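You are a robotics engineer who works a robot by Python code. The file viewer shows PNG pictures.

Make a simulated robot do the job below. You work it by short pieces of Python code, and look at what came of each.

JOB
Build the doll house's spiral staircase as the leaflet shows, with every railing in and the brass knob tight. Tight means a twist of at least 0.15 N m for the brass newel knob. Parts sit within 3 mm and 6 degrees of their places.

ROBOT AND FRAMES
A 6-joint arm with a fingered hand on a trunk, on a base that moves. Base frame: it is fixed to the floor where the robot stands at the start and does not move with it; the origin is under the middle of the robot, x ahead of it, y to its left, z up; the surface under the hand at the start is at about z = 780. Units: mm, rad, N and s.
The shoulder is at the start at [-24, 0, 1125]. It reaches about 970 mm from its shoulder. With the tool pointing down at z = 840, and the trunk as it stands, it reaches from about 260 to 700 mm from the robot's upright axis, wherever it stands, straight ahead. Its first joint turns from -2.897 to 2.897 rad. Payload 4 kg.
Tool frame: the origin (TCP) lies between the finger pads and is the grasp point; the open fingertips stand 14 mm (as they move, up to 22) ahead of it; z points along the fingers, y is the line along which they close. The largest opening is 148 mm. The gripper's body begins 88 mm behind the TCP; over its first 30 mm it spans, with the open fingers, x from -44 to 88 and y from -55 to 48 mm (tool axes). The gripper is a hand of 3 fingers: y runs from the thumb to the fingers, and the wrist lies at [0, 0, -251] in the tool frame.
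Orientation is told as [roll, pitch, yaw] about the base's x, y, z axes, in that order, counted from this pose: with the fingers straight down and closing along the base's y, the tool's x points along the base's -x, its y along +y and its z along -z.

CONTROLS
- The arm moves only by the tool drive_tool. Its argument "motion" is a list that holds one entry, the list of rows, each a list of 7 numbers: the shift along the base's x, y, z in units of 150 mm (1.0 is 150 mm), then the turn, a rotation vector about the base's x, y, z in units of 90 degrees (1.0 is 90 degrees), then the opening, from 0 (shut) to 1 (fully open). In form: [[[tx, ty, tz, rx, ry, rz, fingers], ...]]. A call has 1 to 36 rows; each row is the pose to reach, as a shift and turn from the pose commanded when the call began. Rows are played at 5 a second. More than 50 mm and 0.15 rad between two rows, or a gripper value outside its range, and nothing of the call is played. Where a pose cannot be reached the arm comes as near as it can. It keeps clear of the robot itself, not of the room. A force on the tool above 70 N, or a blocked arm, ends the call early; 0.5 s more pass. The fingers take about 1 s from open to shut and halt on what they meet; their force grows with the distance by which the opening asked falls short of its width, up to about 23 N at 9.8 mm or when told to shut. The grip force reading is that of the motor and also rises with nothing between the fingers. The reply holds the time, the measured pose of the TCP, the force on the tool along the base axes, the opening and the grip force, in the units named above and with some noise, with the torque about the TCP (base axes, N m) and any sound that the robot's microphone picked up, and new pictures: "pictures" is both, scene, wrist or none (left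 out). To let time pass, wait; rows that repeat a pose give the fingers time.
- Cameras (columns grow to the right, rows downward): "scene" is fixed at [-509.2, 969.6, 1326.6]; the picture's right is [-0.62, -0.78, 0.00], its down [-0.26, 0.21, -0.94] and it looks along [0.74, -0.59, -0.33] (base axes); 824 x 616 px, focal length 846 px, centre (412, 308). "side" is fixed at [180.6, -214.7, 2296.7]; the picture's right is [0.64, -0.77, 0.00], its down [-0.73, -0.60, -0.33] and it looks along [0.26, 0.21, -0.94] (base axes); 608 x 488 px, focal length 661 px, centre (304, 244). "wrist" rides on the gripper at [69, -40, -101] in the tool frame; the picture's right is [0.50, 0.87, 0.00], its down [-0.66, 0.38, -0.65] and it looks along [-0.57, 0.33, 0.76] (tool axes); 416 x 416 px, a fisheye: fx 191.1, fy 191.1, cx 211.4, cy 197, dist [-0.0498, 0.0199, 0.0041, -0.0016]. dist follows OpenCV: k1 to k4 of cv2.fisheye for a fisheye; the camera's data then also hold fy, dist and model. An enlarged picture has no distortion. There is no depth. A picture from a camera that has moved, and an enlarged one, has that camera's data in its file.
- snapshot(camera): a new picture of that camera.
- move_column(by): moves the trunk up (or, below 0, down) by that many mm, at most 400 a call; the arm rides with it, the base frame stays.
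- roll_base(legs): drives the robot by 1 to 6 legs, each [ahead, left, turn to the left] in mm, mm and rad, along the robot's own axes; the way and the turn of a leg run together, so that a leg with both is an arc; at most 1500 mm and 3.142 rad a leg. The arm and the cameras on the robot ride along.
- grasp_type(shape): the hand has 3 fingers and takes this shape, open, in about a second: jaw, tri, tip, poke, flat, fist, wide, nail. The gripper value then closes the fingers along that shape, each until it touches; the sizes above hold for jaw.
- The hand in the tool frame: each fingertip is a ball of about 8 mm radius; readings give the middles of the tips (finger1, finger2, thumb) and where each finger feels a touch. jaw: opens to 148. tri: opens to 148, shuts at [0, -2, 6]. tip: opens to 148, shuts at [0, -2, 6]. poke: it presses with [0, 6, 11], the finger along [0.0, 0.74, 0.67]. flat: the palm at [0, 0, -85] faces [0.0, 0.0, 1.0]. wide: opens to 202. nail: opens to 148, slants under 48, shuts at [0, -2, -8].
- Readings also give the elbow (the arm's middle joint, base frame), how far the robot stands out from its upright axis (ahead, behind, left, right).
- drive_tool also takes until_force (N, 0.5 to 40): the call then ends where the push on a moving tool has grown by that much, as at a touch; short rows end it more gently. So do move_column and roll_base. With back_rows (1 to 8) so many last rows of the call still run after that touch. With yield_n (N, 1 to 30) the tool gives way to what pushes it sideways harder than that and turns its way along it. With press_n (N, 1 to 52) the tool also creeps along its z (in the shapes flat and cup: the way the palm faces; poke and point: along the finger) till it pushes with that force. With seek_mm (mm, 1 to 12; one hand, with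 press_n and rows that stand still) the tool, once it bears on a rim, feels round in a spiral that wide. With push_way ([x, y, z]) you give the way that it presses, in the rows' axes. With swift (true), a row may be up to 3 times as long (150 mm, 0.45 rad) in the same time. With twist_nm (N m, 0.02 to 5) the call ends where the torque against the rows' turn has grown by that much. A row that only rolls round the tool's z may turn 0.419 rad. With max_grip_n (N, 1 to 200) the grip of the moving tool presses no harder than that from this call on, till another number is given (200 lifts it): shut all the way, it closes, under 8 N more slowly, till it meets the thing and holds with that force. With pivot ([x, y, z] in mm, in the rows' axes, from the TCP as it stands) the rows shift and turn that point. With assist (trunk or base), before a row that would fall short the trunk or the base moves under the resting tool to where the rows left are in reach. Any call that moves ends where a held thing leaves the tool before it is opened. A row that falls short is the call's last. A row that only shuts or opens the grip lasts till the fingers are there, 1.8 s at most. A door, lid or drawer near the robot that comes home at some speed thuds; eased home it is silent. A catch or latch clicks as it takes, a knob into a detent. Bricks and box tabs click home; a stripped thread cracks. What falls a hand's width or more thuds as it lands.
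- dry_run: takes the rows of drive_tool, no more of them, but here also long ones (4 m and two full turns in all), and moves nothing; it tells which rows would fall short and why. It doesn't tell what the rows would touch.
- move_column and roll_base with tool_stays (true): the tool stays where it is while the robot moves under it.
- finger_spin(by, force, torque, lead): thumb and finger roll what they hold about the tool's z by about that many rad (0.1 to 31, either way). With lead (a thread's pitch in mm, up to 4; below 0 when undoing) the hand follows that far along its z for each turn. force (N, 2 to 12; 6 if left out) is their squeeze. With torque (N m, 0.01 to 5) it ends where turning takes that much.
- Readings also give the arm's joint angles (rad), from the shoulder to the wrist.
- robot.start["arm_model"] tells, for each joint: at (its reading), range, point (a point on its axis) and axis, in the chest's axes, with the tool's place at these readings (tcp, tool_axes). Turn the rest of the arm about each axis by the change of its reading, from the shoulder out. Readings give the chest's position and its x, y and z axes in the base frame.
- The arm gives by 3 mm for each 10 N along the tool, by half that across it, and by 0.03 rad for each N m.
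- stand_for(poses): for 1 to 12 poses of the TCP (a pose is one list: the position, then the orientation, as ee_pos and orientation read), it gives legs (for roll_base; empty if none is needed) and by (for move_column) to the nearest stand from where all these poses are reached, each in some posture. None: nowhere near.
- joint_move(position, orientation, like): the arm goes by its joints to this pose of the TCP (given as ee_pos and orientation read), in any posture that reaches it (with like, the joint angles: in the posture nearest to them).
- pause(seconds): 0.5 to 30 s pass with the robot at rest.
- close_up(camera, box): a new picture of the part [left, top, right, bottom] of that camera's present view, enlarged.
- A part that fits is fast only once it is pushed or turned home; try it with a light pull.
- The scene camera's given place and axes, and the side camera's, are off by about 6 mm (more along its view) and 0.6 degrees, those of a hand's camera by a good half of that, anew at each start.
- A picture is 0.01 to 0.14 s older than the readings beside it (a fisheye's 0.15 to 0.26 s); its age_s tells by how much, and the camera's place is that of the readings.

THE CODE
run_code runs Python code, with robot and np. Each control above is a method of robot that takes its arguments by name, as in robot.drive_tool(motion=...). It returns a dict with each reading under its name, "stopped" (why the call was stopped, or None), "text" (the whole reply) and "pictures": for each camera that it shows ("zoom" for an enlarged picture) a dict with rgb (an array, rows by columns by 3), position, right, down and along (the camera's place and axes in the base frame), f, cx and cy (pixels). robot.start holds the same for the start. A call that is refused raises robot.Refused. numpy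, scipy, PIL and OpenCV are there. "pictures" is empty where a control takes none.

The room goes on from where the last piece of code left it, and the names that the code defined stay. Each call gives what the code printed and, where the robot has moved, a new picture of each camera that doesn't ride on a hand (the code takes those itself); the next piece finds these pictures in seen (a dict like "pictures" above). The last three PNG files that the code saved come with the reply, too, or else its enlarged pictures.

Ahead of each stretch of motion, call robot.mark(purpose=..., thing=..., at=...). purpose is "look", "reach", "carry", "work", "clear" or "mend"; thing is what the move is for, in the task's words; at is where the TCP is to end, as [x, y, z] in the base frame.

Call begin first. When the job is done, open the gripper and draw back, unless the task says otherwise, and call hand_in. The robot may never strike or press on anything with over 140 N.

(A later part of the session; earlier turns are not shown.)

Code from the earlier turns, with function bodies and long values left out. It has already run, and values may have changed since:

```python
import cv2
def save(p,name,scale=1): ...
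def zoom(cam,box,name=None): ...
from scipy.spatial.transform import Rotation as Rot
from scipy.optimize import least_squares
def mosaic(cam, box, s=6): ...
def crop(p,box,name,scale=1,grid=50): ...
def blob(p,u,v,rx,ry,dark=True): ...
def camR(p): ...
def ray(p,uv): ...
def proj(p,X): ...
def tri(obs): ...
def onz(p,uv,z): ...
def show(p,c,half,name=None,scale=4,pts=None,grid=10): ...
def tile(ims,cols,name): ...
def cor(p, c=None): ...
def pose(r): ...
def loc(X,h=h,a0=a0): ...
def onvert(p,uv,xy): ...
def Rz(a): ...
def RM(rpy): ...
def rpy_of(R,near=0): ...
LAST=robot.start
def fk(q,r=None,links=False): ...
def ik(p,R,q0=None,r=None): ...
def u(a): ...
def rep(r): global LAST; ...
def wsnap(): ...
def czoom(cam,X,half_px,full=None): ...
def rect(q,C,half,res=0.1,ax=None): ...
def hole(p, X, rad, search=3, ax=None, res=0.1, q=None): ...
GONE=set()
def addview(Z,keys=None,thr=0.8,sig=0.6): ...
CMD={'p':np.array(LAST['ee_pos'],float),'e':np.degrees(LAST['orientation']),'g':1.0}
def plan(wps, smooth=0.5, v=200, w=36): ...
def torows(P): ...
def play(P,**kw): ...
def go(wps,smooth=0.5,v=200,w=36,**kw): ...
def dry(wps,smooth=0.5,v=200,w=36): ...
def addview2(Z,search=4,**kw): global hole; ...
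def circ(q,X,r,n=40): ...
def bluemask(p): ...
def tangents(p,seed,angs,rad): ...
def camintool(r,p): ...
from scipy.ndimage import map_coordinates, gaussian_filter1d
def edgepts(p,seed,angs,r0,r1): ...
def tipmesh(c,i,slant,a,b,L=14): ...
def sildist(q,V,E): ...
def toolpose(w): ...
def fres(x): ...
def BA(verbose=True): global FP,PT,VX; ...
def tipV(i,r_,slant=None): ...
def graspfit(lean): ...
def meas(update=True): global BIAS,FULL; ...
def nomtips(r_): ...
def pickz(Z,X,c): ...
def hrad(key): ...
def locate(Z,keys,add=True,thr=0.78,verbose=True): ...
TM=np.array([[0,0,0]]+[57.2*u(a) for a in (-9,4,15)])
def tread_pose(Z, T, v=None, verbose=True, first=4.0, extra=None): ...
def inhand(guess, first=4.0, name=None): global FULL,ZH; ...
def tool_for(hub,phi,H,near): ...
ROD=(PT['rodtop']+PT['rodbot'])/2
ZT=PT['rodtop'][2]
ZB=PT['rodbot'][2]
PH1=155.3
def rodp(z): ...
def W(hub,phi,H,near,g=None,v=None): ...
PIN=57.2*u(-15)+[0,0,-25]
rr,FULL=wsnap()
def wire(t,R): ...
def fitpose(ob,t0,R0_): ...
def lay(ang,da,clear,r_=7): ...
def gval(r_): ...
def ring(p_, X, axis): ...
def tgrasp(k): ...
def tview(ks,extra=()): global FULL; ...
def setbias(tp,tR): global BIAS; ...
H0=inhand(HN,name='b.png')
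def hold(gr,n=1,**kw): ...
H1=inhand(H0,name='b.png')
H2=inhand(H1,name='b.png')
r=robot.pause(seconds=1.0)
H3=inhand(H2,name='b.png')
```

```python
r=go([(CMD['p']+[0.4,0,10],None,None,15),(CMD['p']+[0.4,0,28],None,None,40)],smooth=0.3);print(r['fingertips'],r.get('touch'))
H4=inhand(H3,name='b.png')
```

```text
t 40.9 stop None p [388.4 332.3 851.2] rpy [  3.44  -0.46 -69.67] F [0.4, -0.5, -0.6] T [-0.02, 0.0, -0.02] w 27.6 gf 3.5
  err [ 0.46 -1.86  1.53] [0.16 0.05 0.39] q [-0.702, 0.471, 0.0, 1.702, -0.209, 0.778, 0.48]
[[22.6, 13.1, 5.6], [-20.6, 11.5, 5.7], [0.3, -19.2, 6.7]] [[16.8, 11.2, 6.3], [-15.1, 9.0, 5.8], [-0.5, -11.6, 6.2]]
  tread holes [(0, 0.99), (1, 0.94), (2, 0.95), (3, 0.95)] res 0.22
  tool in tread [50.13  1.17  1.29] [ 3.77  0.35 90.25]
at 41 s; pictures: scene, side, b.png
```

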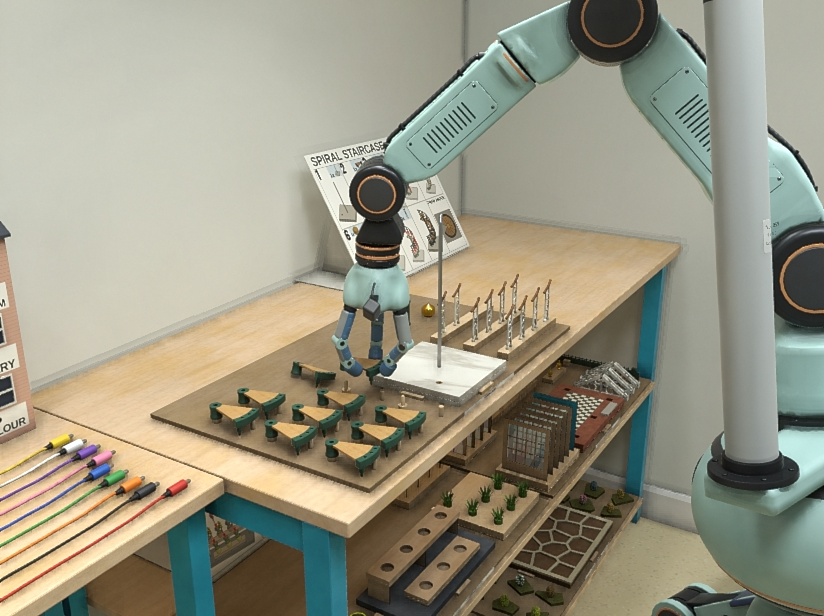

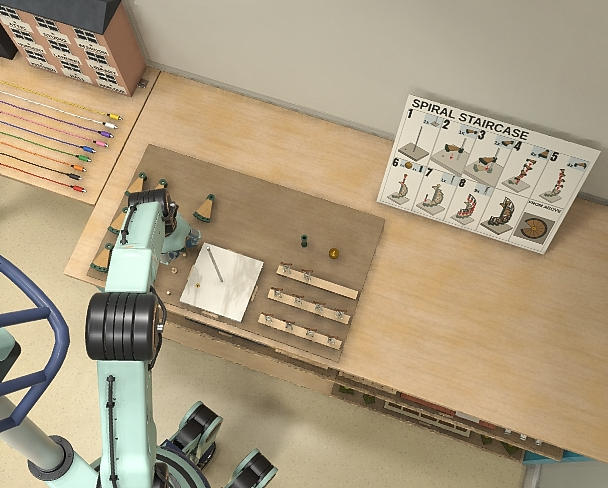

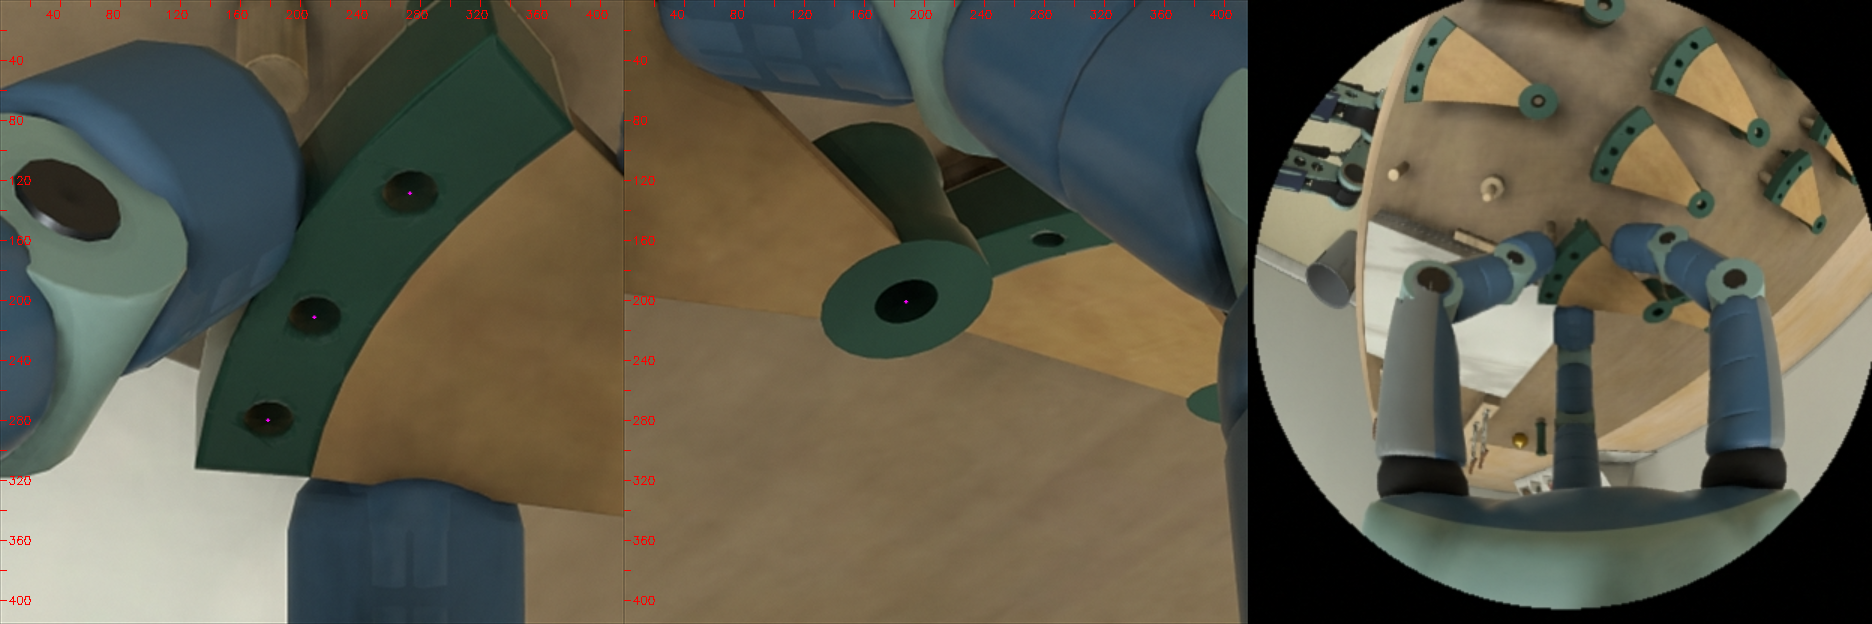

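```python
GONE.add(5);H=H4
BIAS=np.array([0.4,-1.5,0.5,0.15,0.1,0.35])
hov=W(rodp(ZT+18+6),PH1,H,-115)
wps=[W(rodp(ZT+12)+45*u(110),PH1+6,H,-115),W(rodp(ZT+32)+6*u(120),PH1,H,-115,None,100),hov+(35,)]
r=go(wps,smooth=0.6,v=160);print(r['fingertips'],r.get('touch'))
H=inhand(H,first=3,name='b.png')
s=czoom('scene',rodp(ZT+10),69); t1=czoom('side',rodp(ZT+24),50.6)
tp,tR=toolpose(FULL);th=tp+tR@H[0];print(th,rodp(ZT+24))
tile([show(s,(412,308),(412,308),None,1.2,proj(cor(s),th+TM@(tR@H[1]).T),20),show(t1,(304,244),(304,244),None,1.5,proj(cor(t1),th+TM@(tR@H[1]).T),20)],2,'c.png')
save(FULL,'a.png',2.5)
```

```text
t 44.0 stop None p [ 347.5  229.  1071.4] rpy [   3.78    0.57 -114.48] F [0.1, 0.3, -0.8] T [-0.03, 0.02, -0.02] w 28.9 gf 3.8
  err [ 0.85 -0.95  0.01] [0.16 0.32 0.32] q [-0.651, 0.0, 0.0, 1.724, -0.176, 1.23, 1.122]
[[22.6, 13.1, 5.6], [-20.6, 11.5, 5.7], [-0.1, -18.1, 4.7]] [[16.0, 11.8, 5.6], [-15.1, 9.9, 5.9], [-0.1, -12.2, 5.0]]
  tread holes [(0, 0.99), (1, 0.92), (2, 0.95), (3, 0.96)] res 0.33
  tool in tread [50.46  1.33  0.77] [ 4.78  0.28 90.83]
[ 393.48  208.16 1069.27] [ 393.08  208.56 1070.6 ]
at 44 s; pictures: scene, side, b.png, c.png, a.png
```

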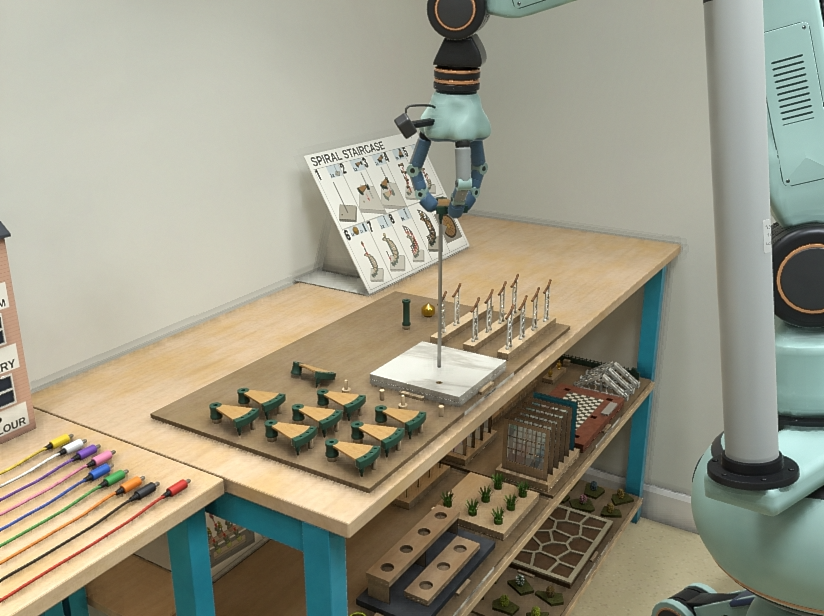

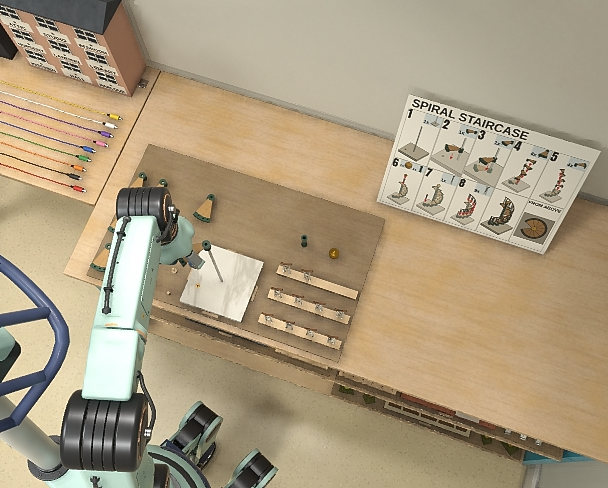

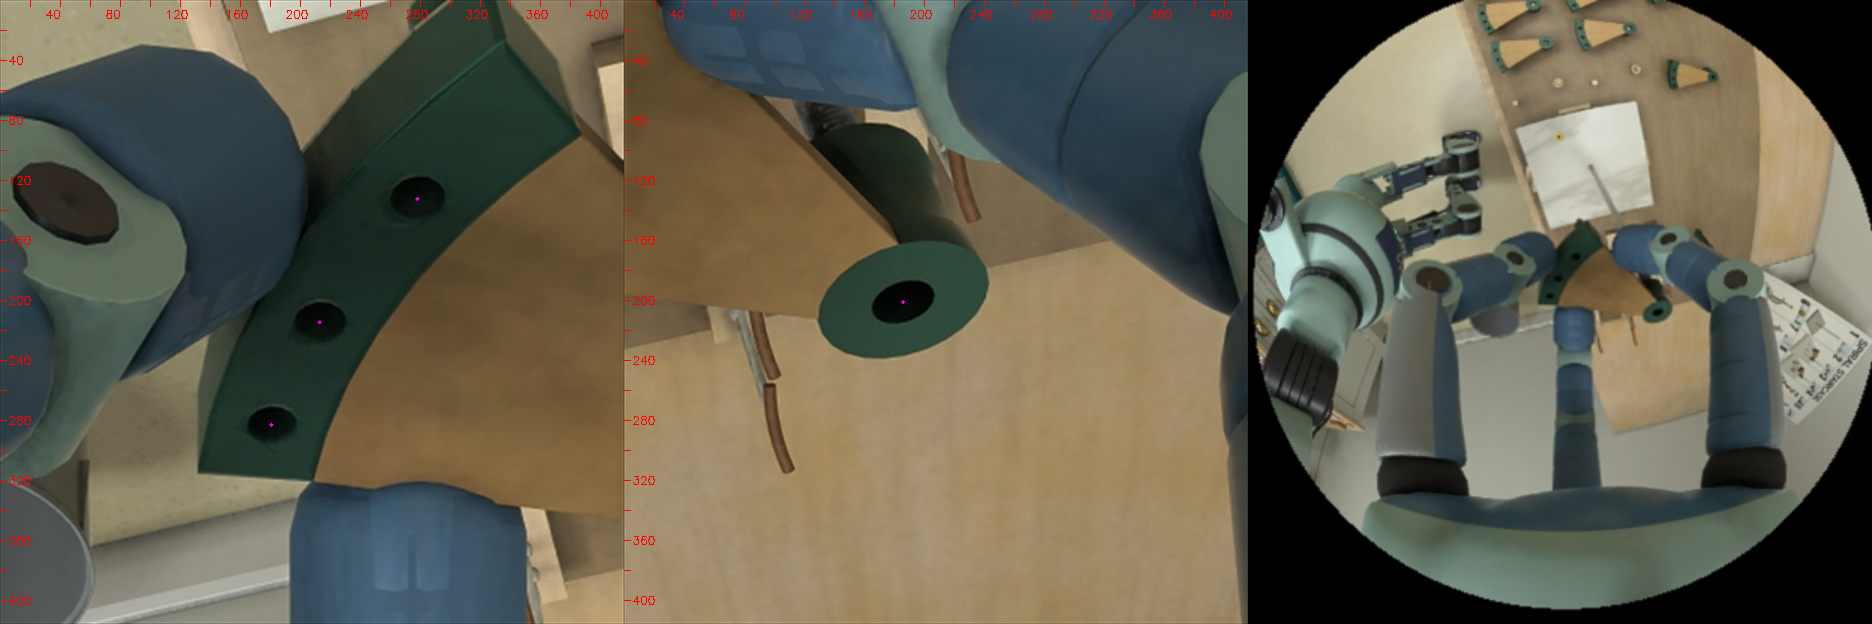

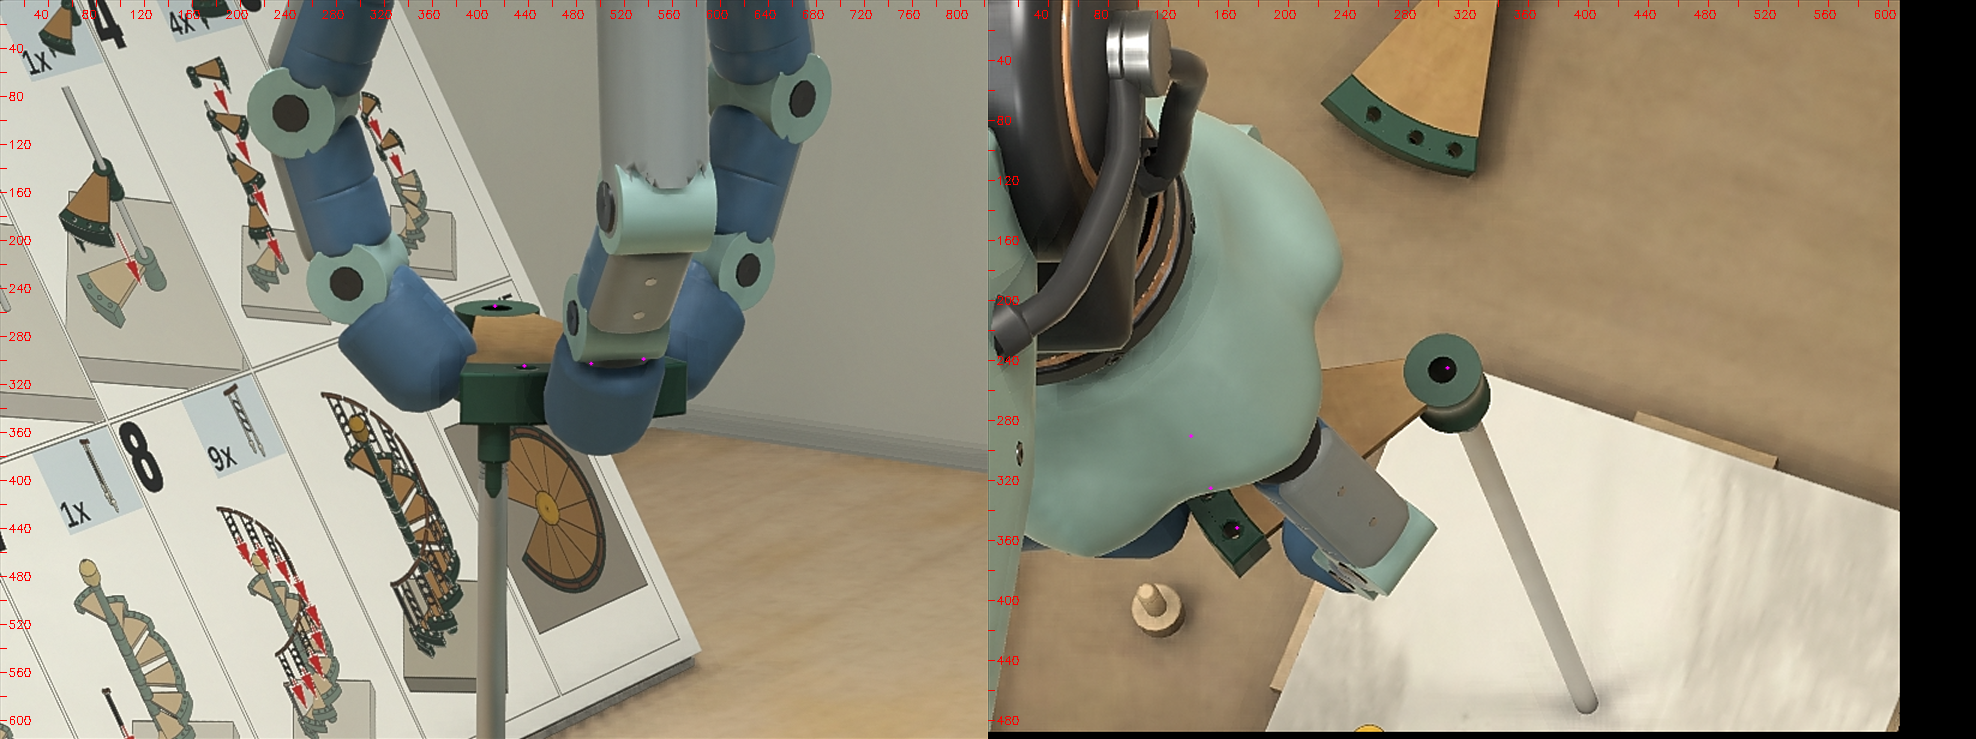

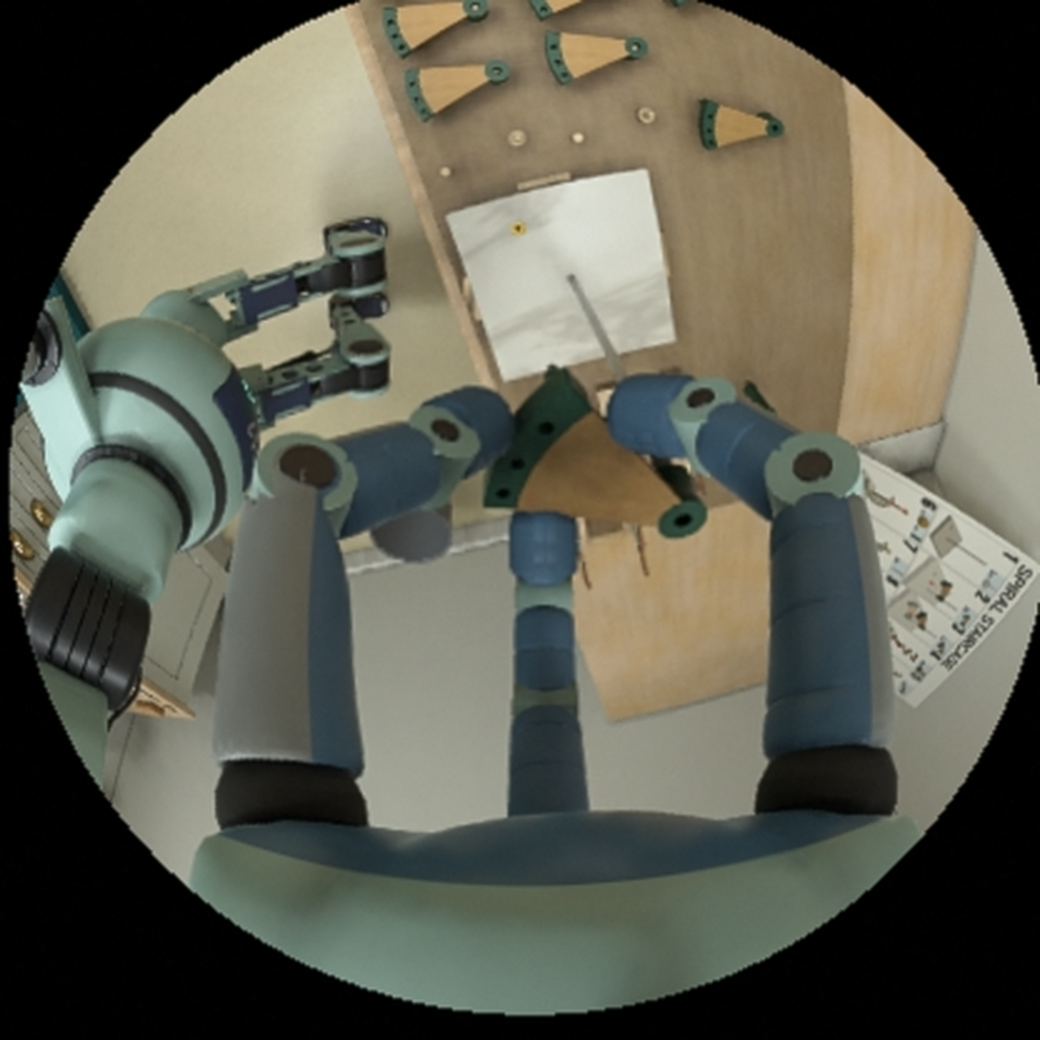

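```python
def fuse(H,sig=0.8,name=None,keys=(0,1,2,3)):
    # tool pose from the fixed cameras' view of the held tread, with the arm's reading as a prior
    tp,tR=toolpose(FULL);pe,Re=pose(LAST);tp=(tp+pe)/2
    th=tp+tR@H[0];Rh=tR@H[1];c=th+Rh@np.array([25,0,0])
    ims={'scene':czoom('scene',c,69),'side':czoom('side',c,50.6)};x=np.zeros(6)
    for se in (3,1.0):
        ob=[];Rr=Rot.from_rotvec(np.radians(x[3:])).as_matrix()@Rh
        for cam,p_ in ims.items():
            q=cor(p_)
            for j in keys:
                X=th+x[:3]+Rr@TM[j];d=X-q['position'];d/=np.linalg.norm(d);steep=abs(d@Rr[:,2])
                if cam=='scene' and j>0 and steep<0.28: continue
                h=hole(p_,X,3.1 if j==0 else 1.9,se*(2 if cam=='scene' and se>2 else 1),ax=(Rr[:,0],-Rr[:,1]),q=q)
                if h is not None and h[2]>0.8: ob.append((q,h[0],j,cam,h[2]))
        def f(x):
            Rr=Rot.from_rotvec(np.radians(x[3:])).as_matrix()@Rh
            return np.r_[np.concatenate([(proj(q,th+x[:3]+Rr@TM[j])-uv)/0.5 for q,uv,j,_,_ in ob]+[[]]),x/[sig,sig,sig,.2,.2,.2]]
        s_=least_squares(f,x,loss='soft_l1');x=s_.x
    Rr=Rot.from_rotvec(np.radians(x[3:])).as_matrix()@Rh;t=th+x[:3]
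    e=Rot.from_matrix(Rr).as_euler('xyz',degrees=True)
    print('  fuse',[(o[3],o[2],round(float(o[4]),2)) for o in ob],'x',x,'res',np.abs(s_.fun[:-6]).max().round(1) if ob else None)
    print('  hub-rod',(t-ROD)[:2],'z',t[2].round(2),'foot-rod',(t-18*Rr[:,2]-ROD)[:2],'tread rpy',e)
    if name: tile([show(ims['scene'],(412,308),(400,300),None,1.2,proj(cor(ims['scene']),t+np.r_[TM,[PIN]]@Rr.T),20),show(ims['side'],(304,244),(300,240),None,1.5,proj(cor(ims['side']),t+TM@Rr.T),20)],2,name)
    tR=Rr@H[1].T;return t-tR@H[0],tR
tp,tR=fuse(H,name='c.png');setbias(tp,tR);print(BIAS)
```

```text
fuse [('scene', 0, 0.93), ('side', 0, 0.99), ('side', 3, 0.94)] x [-1.22  0.27 -0.45  0.    0.03 -0.09] res 0.7
  hub-rod [-0.71  0.13] z 1069.11 foot-rod [-0.92  0.36] tread rpy [ -0.38  -0.92 154.66]
[-0.44 -0.88 -0.7   0.25  0.42  0.28]
at 44 s; pictures: c.png
```

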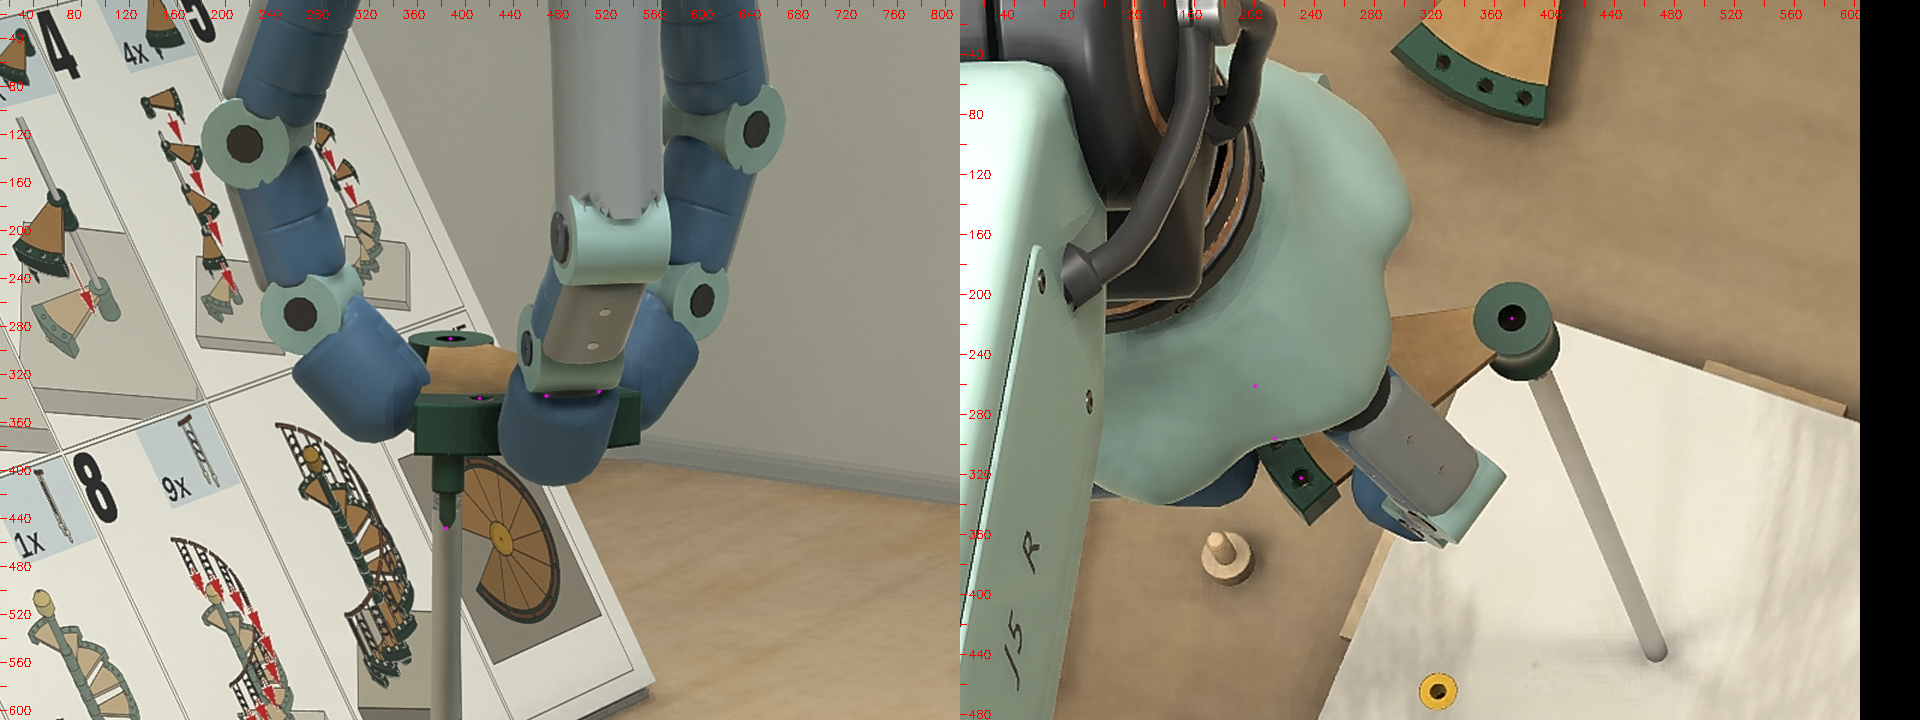

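```python
def tw(z,phi,H,tilt=0,dxy=(0,0),g=None,v=None,roll=0):
    # waypoint that puts the hub's middle on the rod, its top at height z
    Rt=Rz(phi)@Rot.from_euler('xy',[roll,tilt],degrees=True).as_matrix()
    hub=rodp(z-9)+np.r_[dxy,0]+9*Rt[:,2];R=Rt@H[1].T
    w=(hub-R@H[0]-BIAS[:3],rpy_of(R,CMD['e'][2])-BIAS[3:],g)
    return w if v is None else w+(v,)
r=go([tw(ZT+19,PH1,H,-0.5,v=10)],smooth=0.3)
H=inhand(H,first=2)
tp,tR=fuse(H,name='c.png');setbias(tp,tR);print(BIAS)
```

```text
t 45.1 stop None p [ 346.8  227.1 1067.7] rpy [   4.18   -0.06 -114.08] F [-0.3, 0.2, 1.0] T [0.02, 0.01, 0.01] w 28.9 gf 3.5
  err [-0.4  -2.18  0.18] [0.15 0.07 0.07] q [-0.653, 0.005, 0.0, 1.726, -0.188, 1.229, 1.122]
  tread holes [(0, 0.99), (1, 0.92), (2, 0.95), (3, 0.96)] res 0.21
  tool in tread [50.49  1.35  0.74] [ 4.87  0.41 90.87]
  fuse [('scene', 0, 0.95), ('side', 0, 0.98), ('side', 3, 0.95)] x [ 0.47  0.13 -0.3  -0.   -0.02  0.05] res 0.2
  hub-rod [ 0.56 -0.67] z 1066.24 foot-rod [ 0.31 -0.73] tread rpy [  0.49  -0.65 155.22]
[ 0.05 -1.45  0.05  0.18  0.05  0.24]
at 45 s; pictures: scene, side, c.png
```

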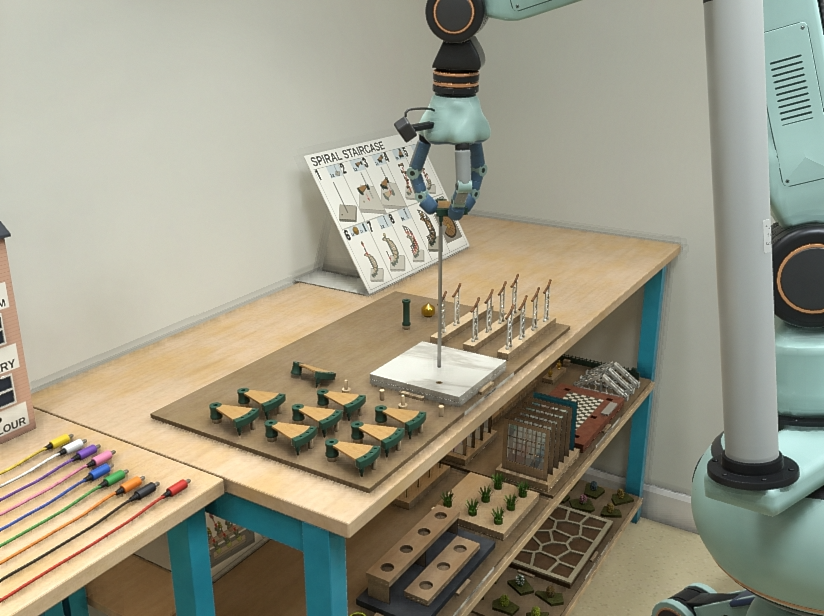

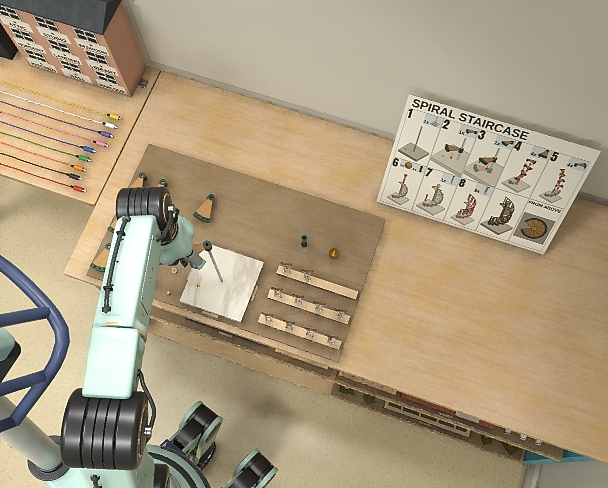

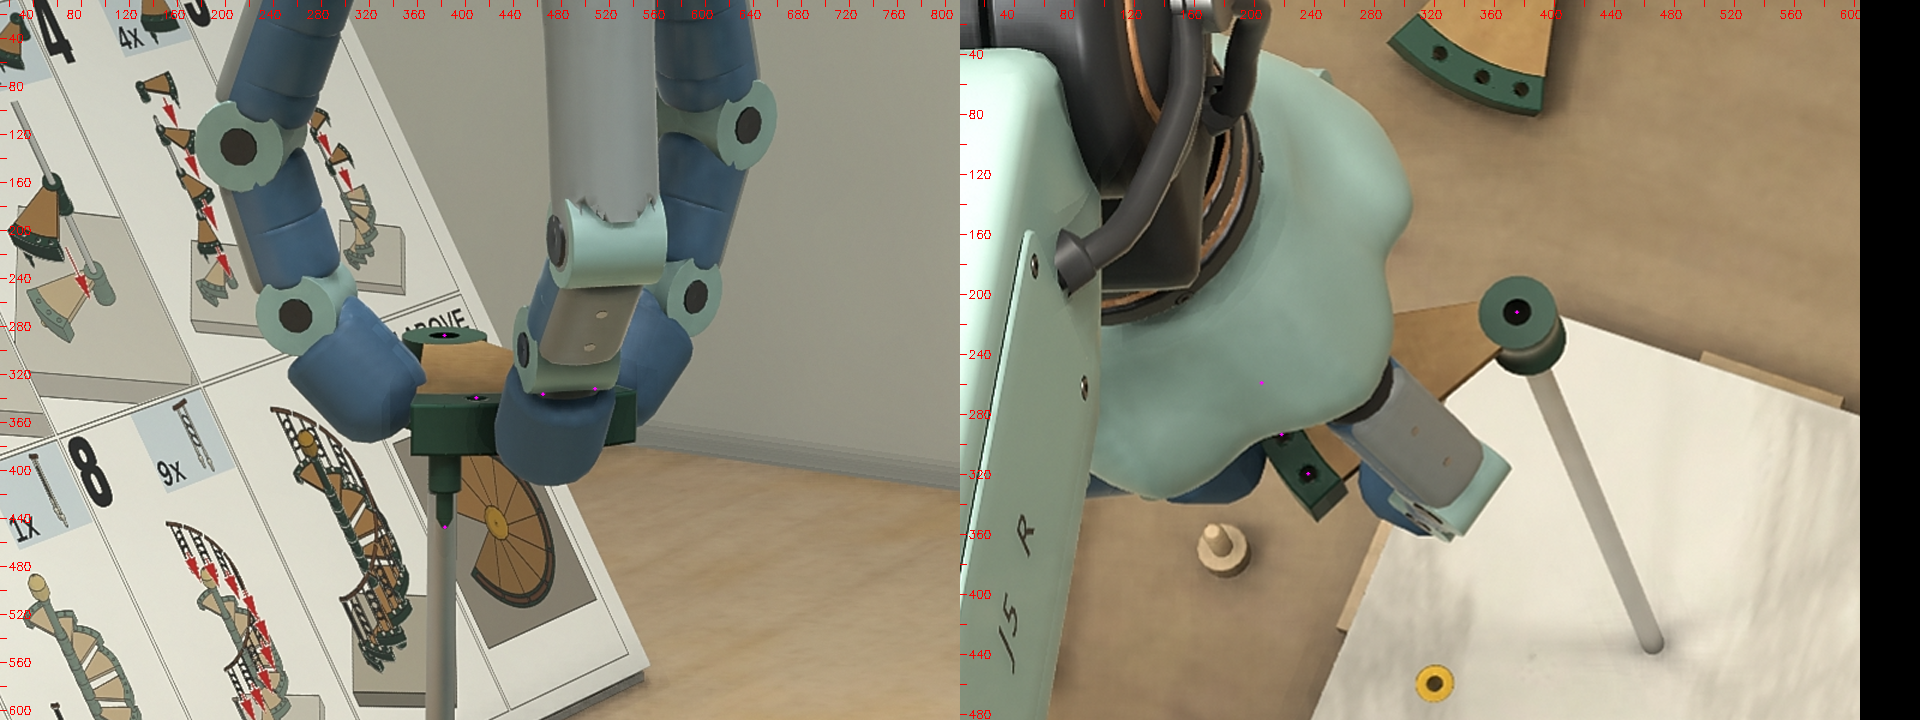

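```python
p0=CMD['p'].copy()
r=go([(p0+[-0.25,0.55,-2],None,None,6),(p0+[-0.25,0.55,-9],None,None,10)],smooth=0.2)
H=inhand(H,first=3,name='b.png')
tp,tR=fuse(H,name='c.png');setbias(tp,tR);print(BIAS)
```

```text
t 46.8 stop None p [ 346.   228.5 1057.7] rpy [   4.18   -0.06 -114.08] F [0.9, 0.7, -0.1] T [0.03, -0.02, 0.0] w 28.9 gf 3.1
  err [-0.95 -1.33 -0.82] [0.15 0.07 0.07] q [-0.653, 0.009, 0.0, 1.749, -0.19, 1.203, 1.126]
  tread holes [(0, 0.99), (1, 0.93), (2, 0.95), (3, 0.96)] res 0.32
  tool in tread [50.5   1.31  0.77] [ 4.52  0.31 90.67]
  fuse [('scene', 0, 0.95), ('side', 0, 0.97), ('side', 3, 0.94)] x [ 0.37 -0.46  0.43 -0.   -0.02  0.06] res 0.4
  hub-rod [-0.41 -0.07] z 1056.95 foot-rod [-0.52 -0.14] tread rpy [  0.35  -0.24 155.39]
[-0.72 -1.49 -0.58  0.24  0.09  0.21]
at 47 s; pictures: scene, side, b.png, c.png
```

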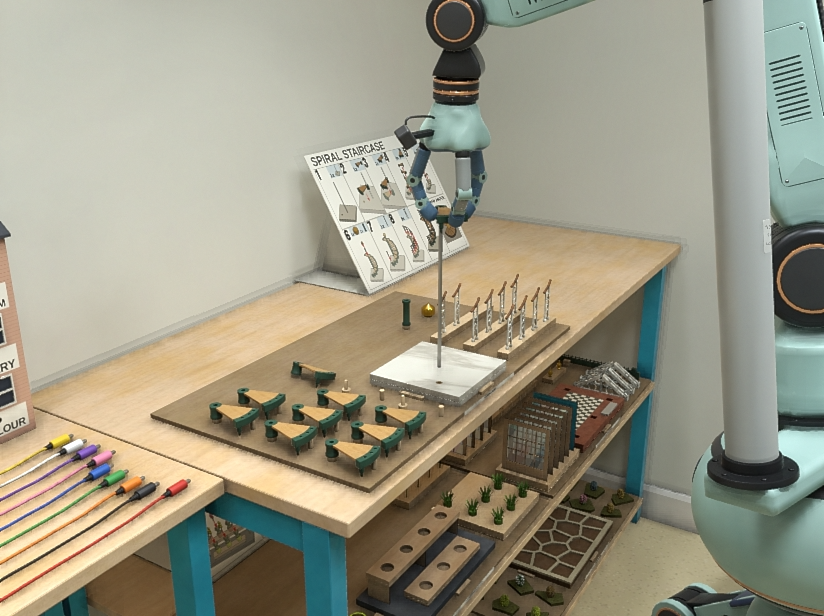

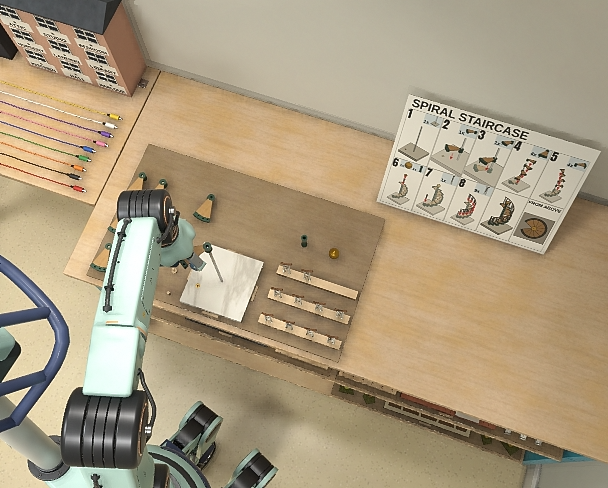

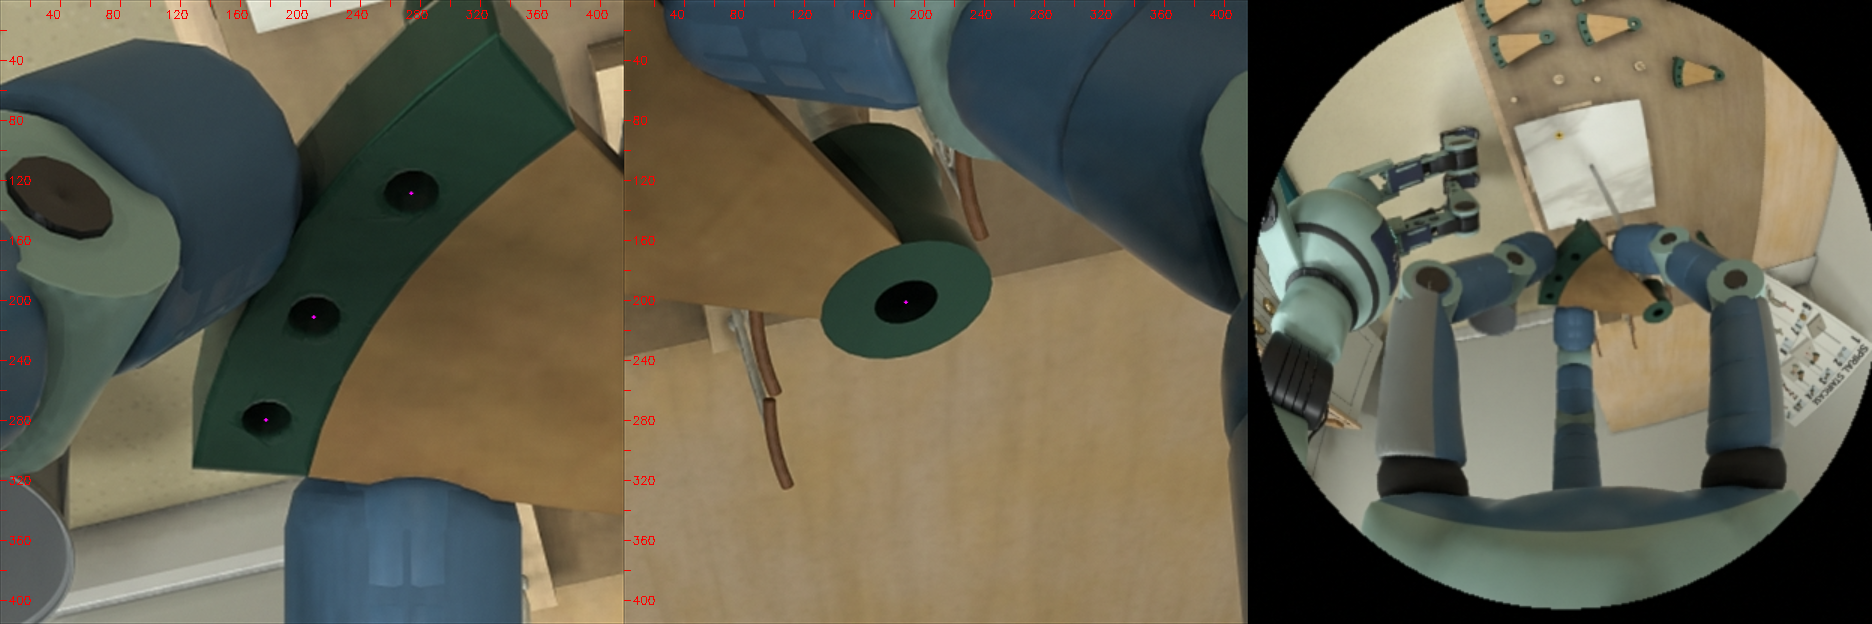

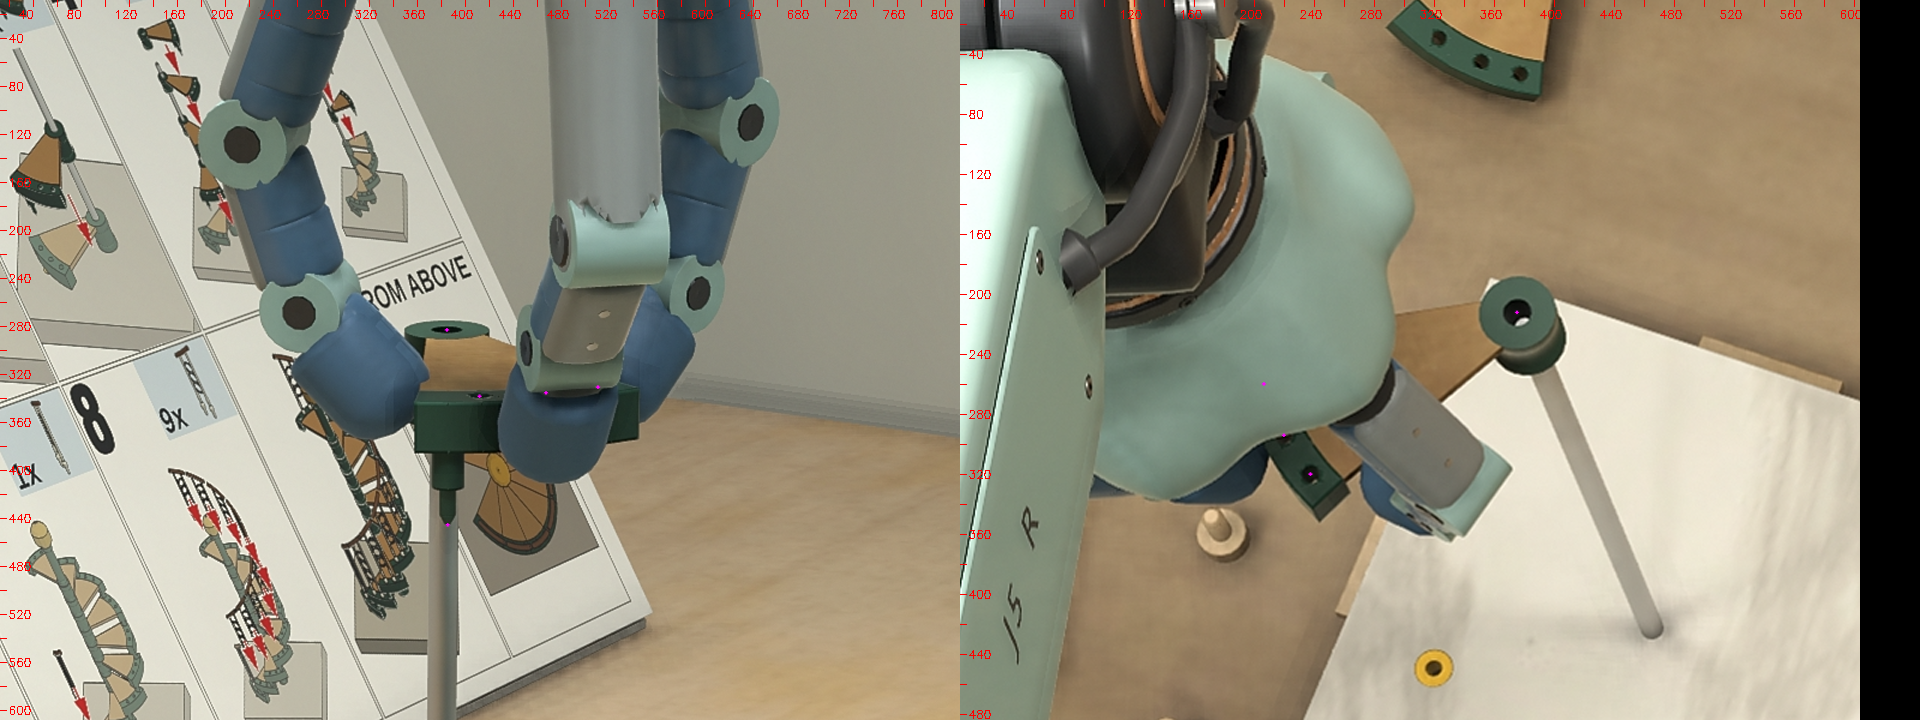

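```python
p0=CMD['p'].copy()
r=go([(p0+[0.3,0.1,-10],None,None,15),(p0+[0.3,0.1,-45],None,None,22)],smooth=0.3);print(r['fingertips'],r.get('touch'))
def inhand2(guess,name=None):
    # as inhand, once the rod hides the bore: rim holes plus the hub's outer circle
    global FULL,ZH
    _,FULL=wsnap();tp,tR=toolpose(FULL);t=tp+tR@guess[0];R=tR@guess[1]
    ZH=[czoom('wrist',t+R@X,35,FULL) for X in (TM[2],TM[0])];qs=[cor(z) for z in ZH]
    for se in (3.5,1.2,0.8):
        ob=[]
        for j in (1,2,3):
            h=hole(ZH[0],t+R@TM[j],1.95,se,ax=(R[:,0],-R[:,1]),q=qs[0])
            if h is not None and h[2]>0.72: ob.append((qs[0],h[0],j))
        c=hubring(qs[1],t,R,se+0.5)
        if c is not None: ob.append((qs[1],proj(qs[1],c),0))
        t0,R0_=t,R
        def f(x):
            Rr=R0_@Rot.from_rotvec(np.radians(x[3:])).as_matrix()
            return np.r_[np.concatenate([(proj(q,t0+x[:3]+Rr@TM[j])-uv)/(q['f']*0.0004) for q,uv,j in ob]),x/[5,5,5,5,5,5]]
        s_=least_squares(f,np.zeros(6));t=t0+s_.x[:3];R=R0_@Rot.from_rotvec(np.radians(s_.x[3:])).as_matrix()
    if name: tile([show(z,(208,208),208,None,1.5,proj(cor(z),t+np.r_[TM,[8.4*u(a) for a in range(0,360,20)]]@R.T),20) for z in ZH]+[cv2.resize(FULL['rgb'],(624,624))],3,name)
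    H=(tR.T@(t-tp),tR.T@R)
    print('  feats',[o[2] for o in ob],'res',np.abs(s_.fun[:-6]).max().round(2),'tool in tread',-H[1].T@H[0],rpy_of(H[1].T,90))
    return H
def hubring(q,t,R,se):
    pts=[]
    for a in range(0,360,6):
        d=R@u(a);rr=np.arange(8.4-se-.6,8.4+se+.6,0.04);uv=proj(q,t+rr[:,None]*d)-.5
        v=np.stack([map_coordinates(q['rgb'][...,c].astype(float),[uv[:,1],uv[:,0]],order=1) for c in range(3)],1)
        gr=(v[:,1]-v[:,0])/(v[:,1]+v[:,0]+10)
        g_=-gaussian_filter1d(gr,2.5,order=1);i=np.argmax(g_)
        if g_[i]>0.008 and 6<i<len(rr)-6 and gr[:i-4][-12:].mean()>0.1:
            lo=gr[i+6];hi=gr[i-6]
            L=v[:,0];k=np.arange(i-6,i+7);mid=(L[i-6]+L[i+6])/2;j=k[np.argmin(np.abs(L[k]-mid))]
            pts.append(rr[j]*u(a)[:2])
    if len(pts)<15: return None
    pts=np.array(pts);s_=least_squares(lambda x:np.r_[np.linalg.norm(pts-x[:2],axis=1)-x[2],(x[2]-8.42)*3],[0,0,8.42],loss='cauchy',f_scale=0.08)
    global RING;RING=(len(pts),s_.x,np.median(np.abs(s_.fun)))
    return t+R@np.r_[s_.x[:2],0]
H=inhand2(H,name='b.png');print(RING)
s=czoom('scene',rodp(1030),69);show(s,(412,308),(412,308),'c.png',1.3,None,20);
```

```text
t 50.0 stop stopped in row 13: the held thing left the tool; the commanded pose is now the measured one p [ 347.   227.4 1014.3] rpy [   4.18   -0.06 -114.08] F [-0.7, 0.0, 0.9] T [0.01, 0.0, 0.01] w 23.1 gf 3.7
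t: 50.0
ee_pos: [347.0, 227.4, 1014.3]
orientation: [0.073, -0.001, -1.991]
force: [-0.7, 0.0, 0.9]
torque: [0.01, 0.0, 0.01]
grip_width: 23.1
gripper_force: 3.7
shape: jaw
fingertips: [[15.3, 9.5, 4.4], [-14.8, 8.4, 4.2], [1.1, -15.1, 4.9]]
touch: [-, -, [0.6, -11.6, -2.9]]
joint angles: [-0.639, 0.044, 0.0, 1.836, -0.199, 1.082, 1.138]
elbow: [73.2, 32.3, 1382.3]
joints allow a turn about the to
[[15.3, 9.5, 4.4], [-14.8, 8.4, 4.2], [1.1, -15.1, 4.9]] [None, None, [0.6, -11.6, -2.9]]
Traceback (most recent call last):
  File "code54", line 40, in <module>
    H=inhand2(H,name='b.png');print(RING)
  File "code54", line 20, in inhand2
    s_=least_squares(f,np.zeros(6));t=t0+s_.x[:3];R=R0_@Rot.from_rotvec(np.radians(s_.x[3:])).as_matrix()
  File "code54", line 19, in f
    return np.r_[np.concatenate([(proj(q,t0+x[:3]+Rr@TM[j])-uv)/(q['f']*0.0004) for q,uv,j in ob]),x/[5,5,5,5,5,5]]
                 ~~~~~~~~~~~~~~^^^^^^^^^^^^^^^^^^^^^^^^^^^^^^^^^^^^^^^^^^^^^^^^^^^^^^^^^^^^^^^^^^^
ValueError: need at least one array to concatenate
at 50 s; pictures: scene, side, 207_zoom.png, 208_zoom.png
```

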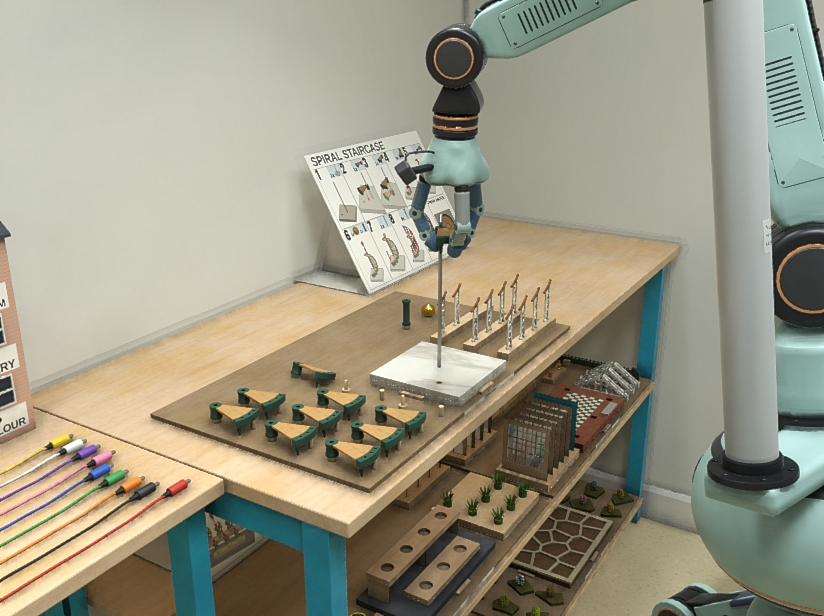

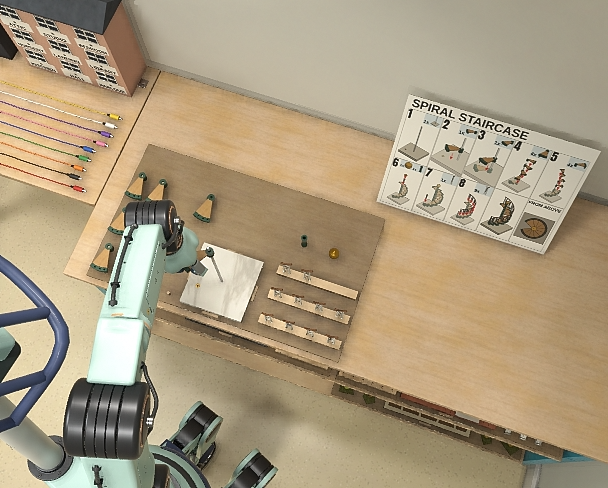

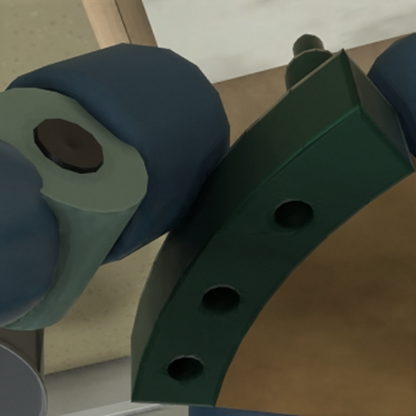

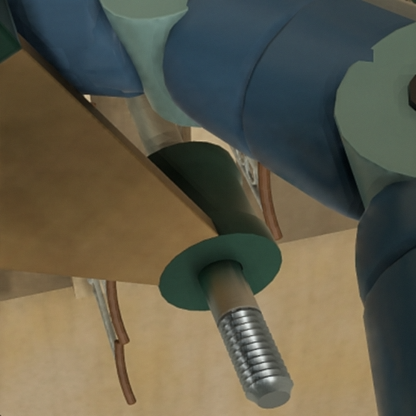

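```python
print(LAST['text'])
s=czoom('scene',rodp(1025),69);t1=czoom('side',rodp(1025),50.6)
tile([show(s,(412,308),(400,300),None,1.2,None,20),show(t1,(304,244),(300,240),None,1.5,None,20)],2,'c.png')
_,FULL=wsnap();save(FULL,'a.png',2.5)
tp,tR=toolpose(FULL)
try:
    Hx=inhand2((tR.T@(rodp(1030)-tp),tR.T@Rz(PH1)),name='b.png');print(RING,tp+tR@Hx[0],Rot.from_matrix(tR@Hx[1]).as_euler('xyz',degrees=True))
except Exception as ex: print(ex)
```

```text
t: 50.0
ee_pos: [347.0, 227.4, 1014.3]
orientation: [0.073, -0.001, -1.991]
force: [-0.7, 0.0, 0.9]
torque: [0.01, 0.0, 0.01]
grip_width: 23.1
gripper_force: 3.7
shape: jaw
fingertips: [[15.3, 9.5, 4.4], [-14.8, 8.4, 4.2], [1.1, -15.1, 4.9]]
touch: [-, -, [0.6, -11.6, -2.9]]
joint angles: [-0.639, 0.044, 0.0, 1.836, -0.199, 1.082, 1.138]
elbow: [73.2, 32.3, 1382.3]
joints allow a turn about the tool's z of: [1.745, -4.014]
trunk travel left (down, up): [-176.0, 141.0]
robot x, y, heading: [-3.5, 1.8, -0.004]
stands out: [400.0, 313.0, 339.0, 260.0]
chest position: [-67.7, 0.2, 1030.4]
chest axes: [[0.9823, 0.0, -0.1872], [0.0, 1.0, 0.0], [0.1872, 0.0001, 0.9823]]
stopped in row 13: the held thing left the tool; the commanded pose is now the measured one
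  feats [1, 2, 3, 0] res 0.71 tool in tread [ 50.71   1.58 -13.65] [ 5.01 -0.09 90.85]
(46, array([ 0.  , -0.01,  8.43]), np.float64(0.022473759648946157)) [ 392.07  207.89 1027.62] [  0.04  -0.76 155.12]
at 50 s; pictures: c.png, a.png, b.png
```

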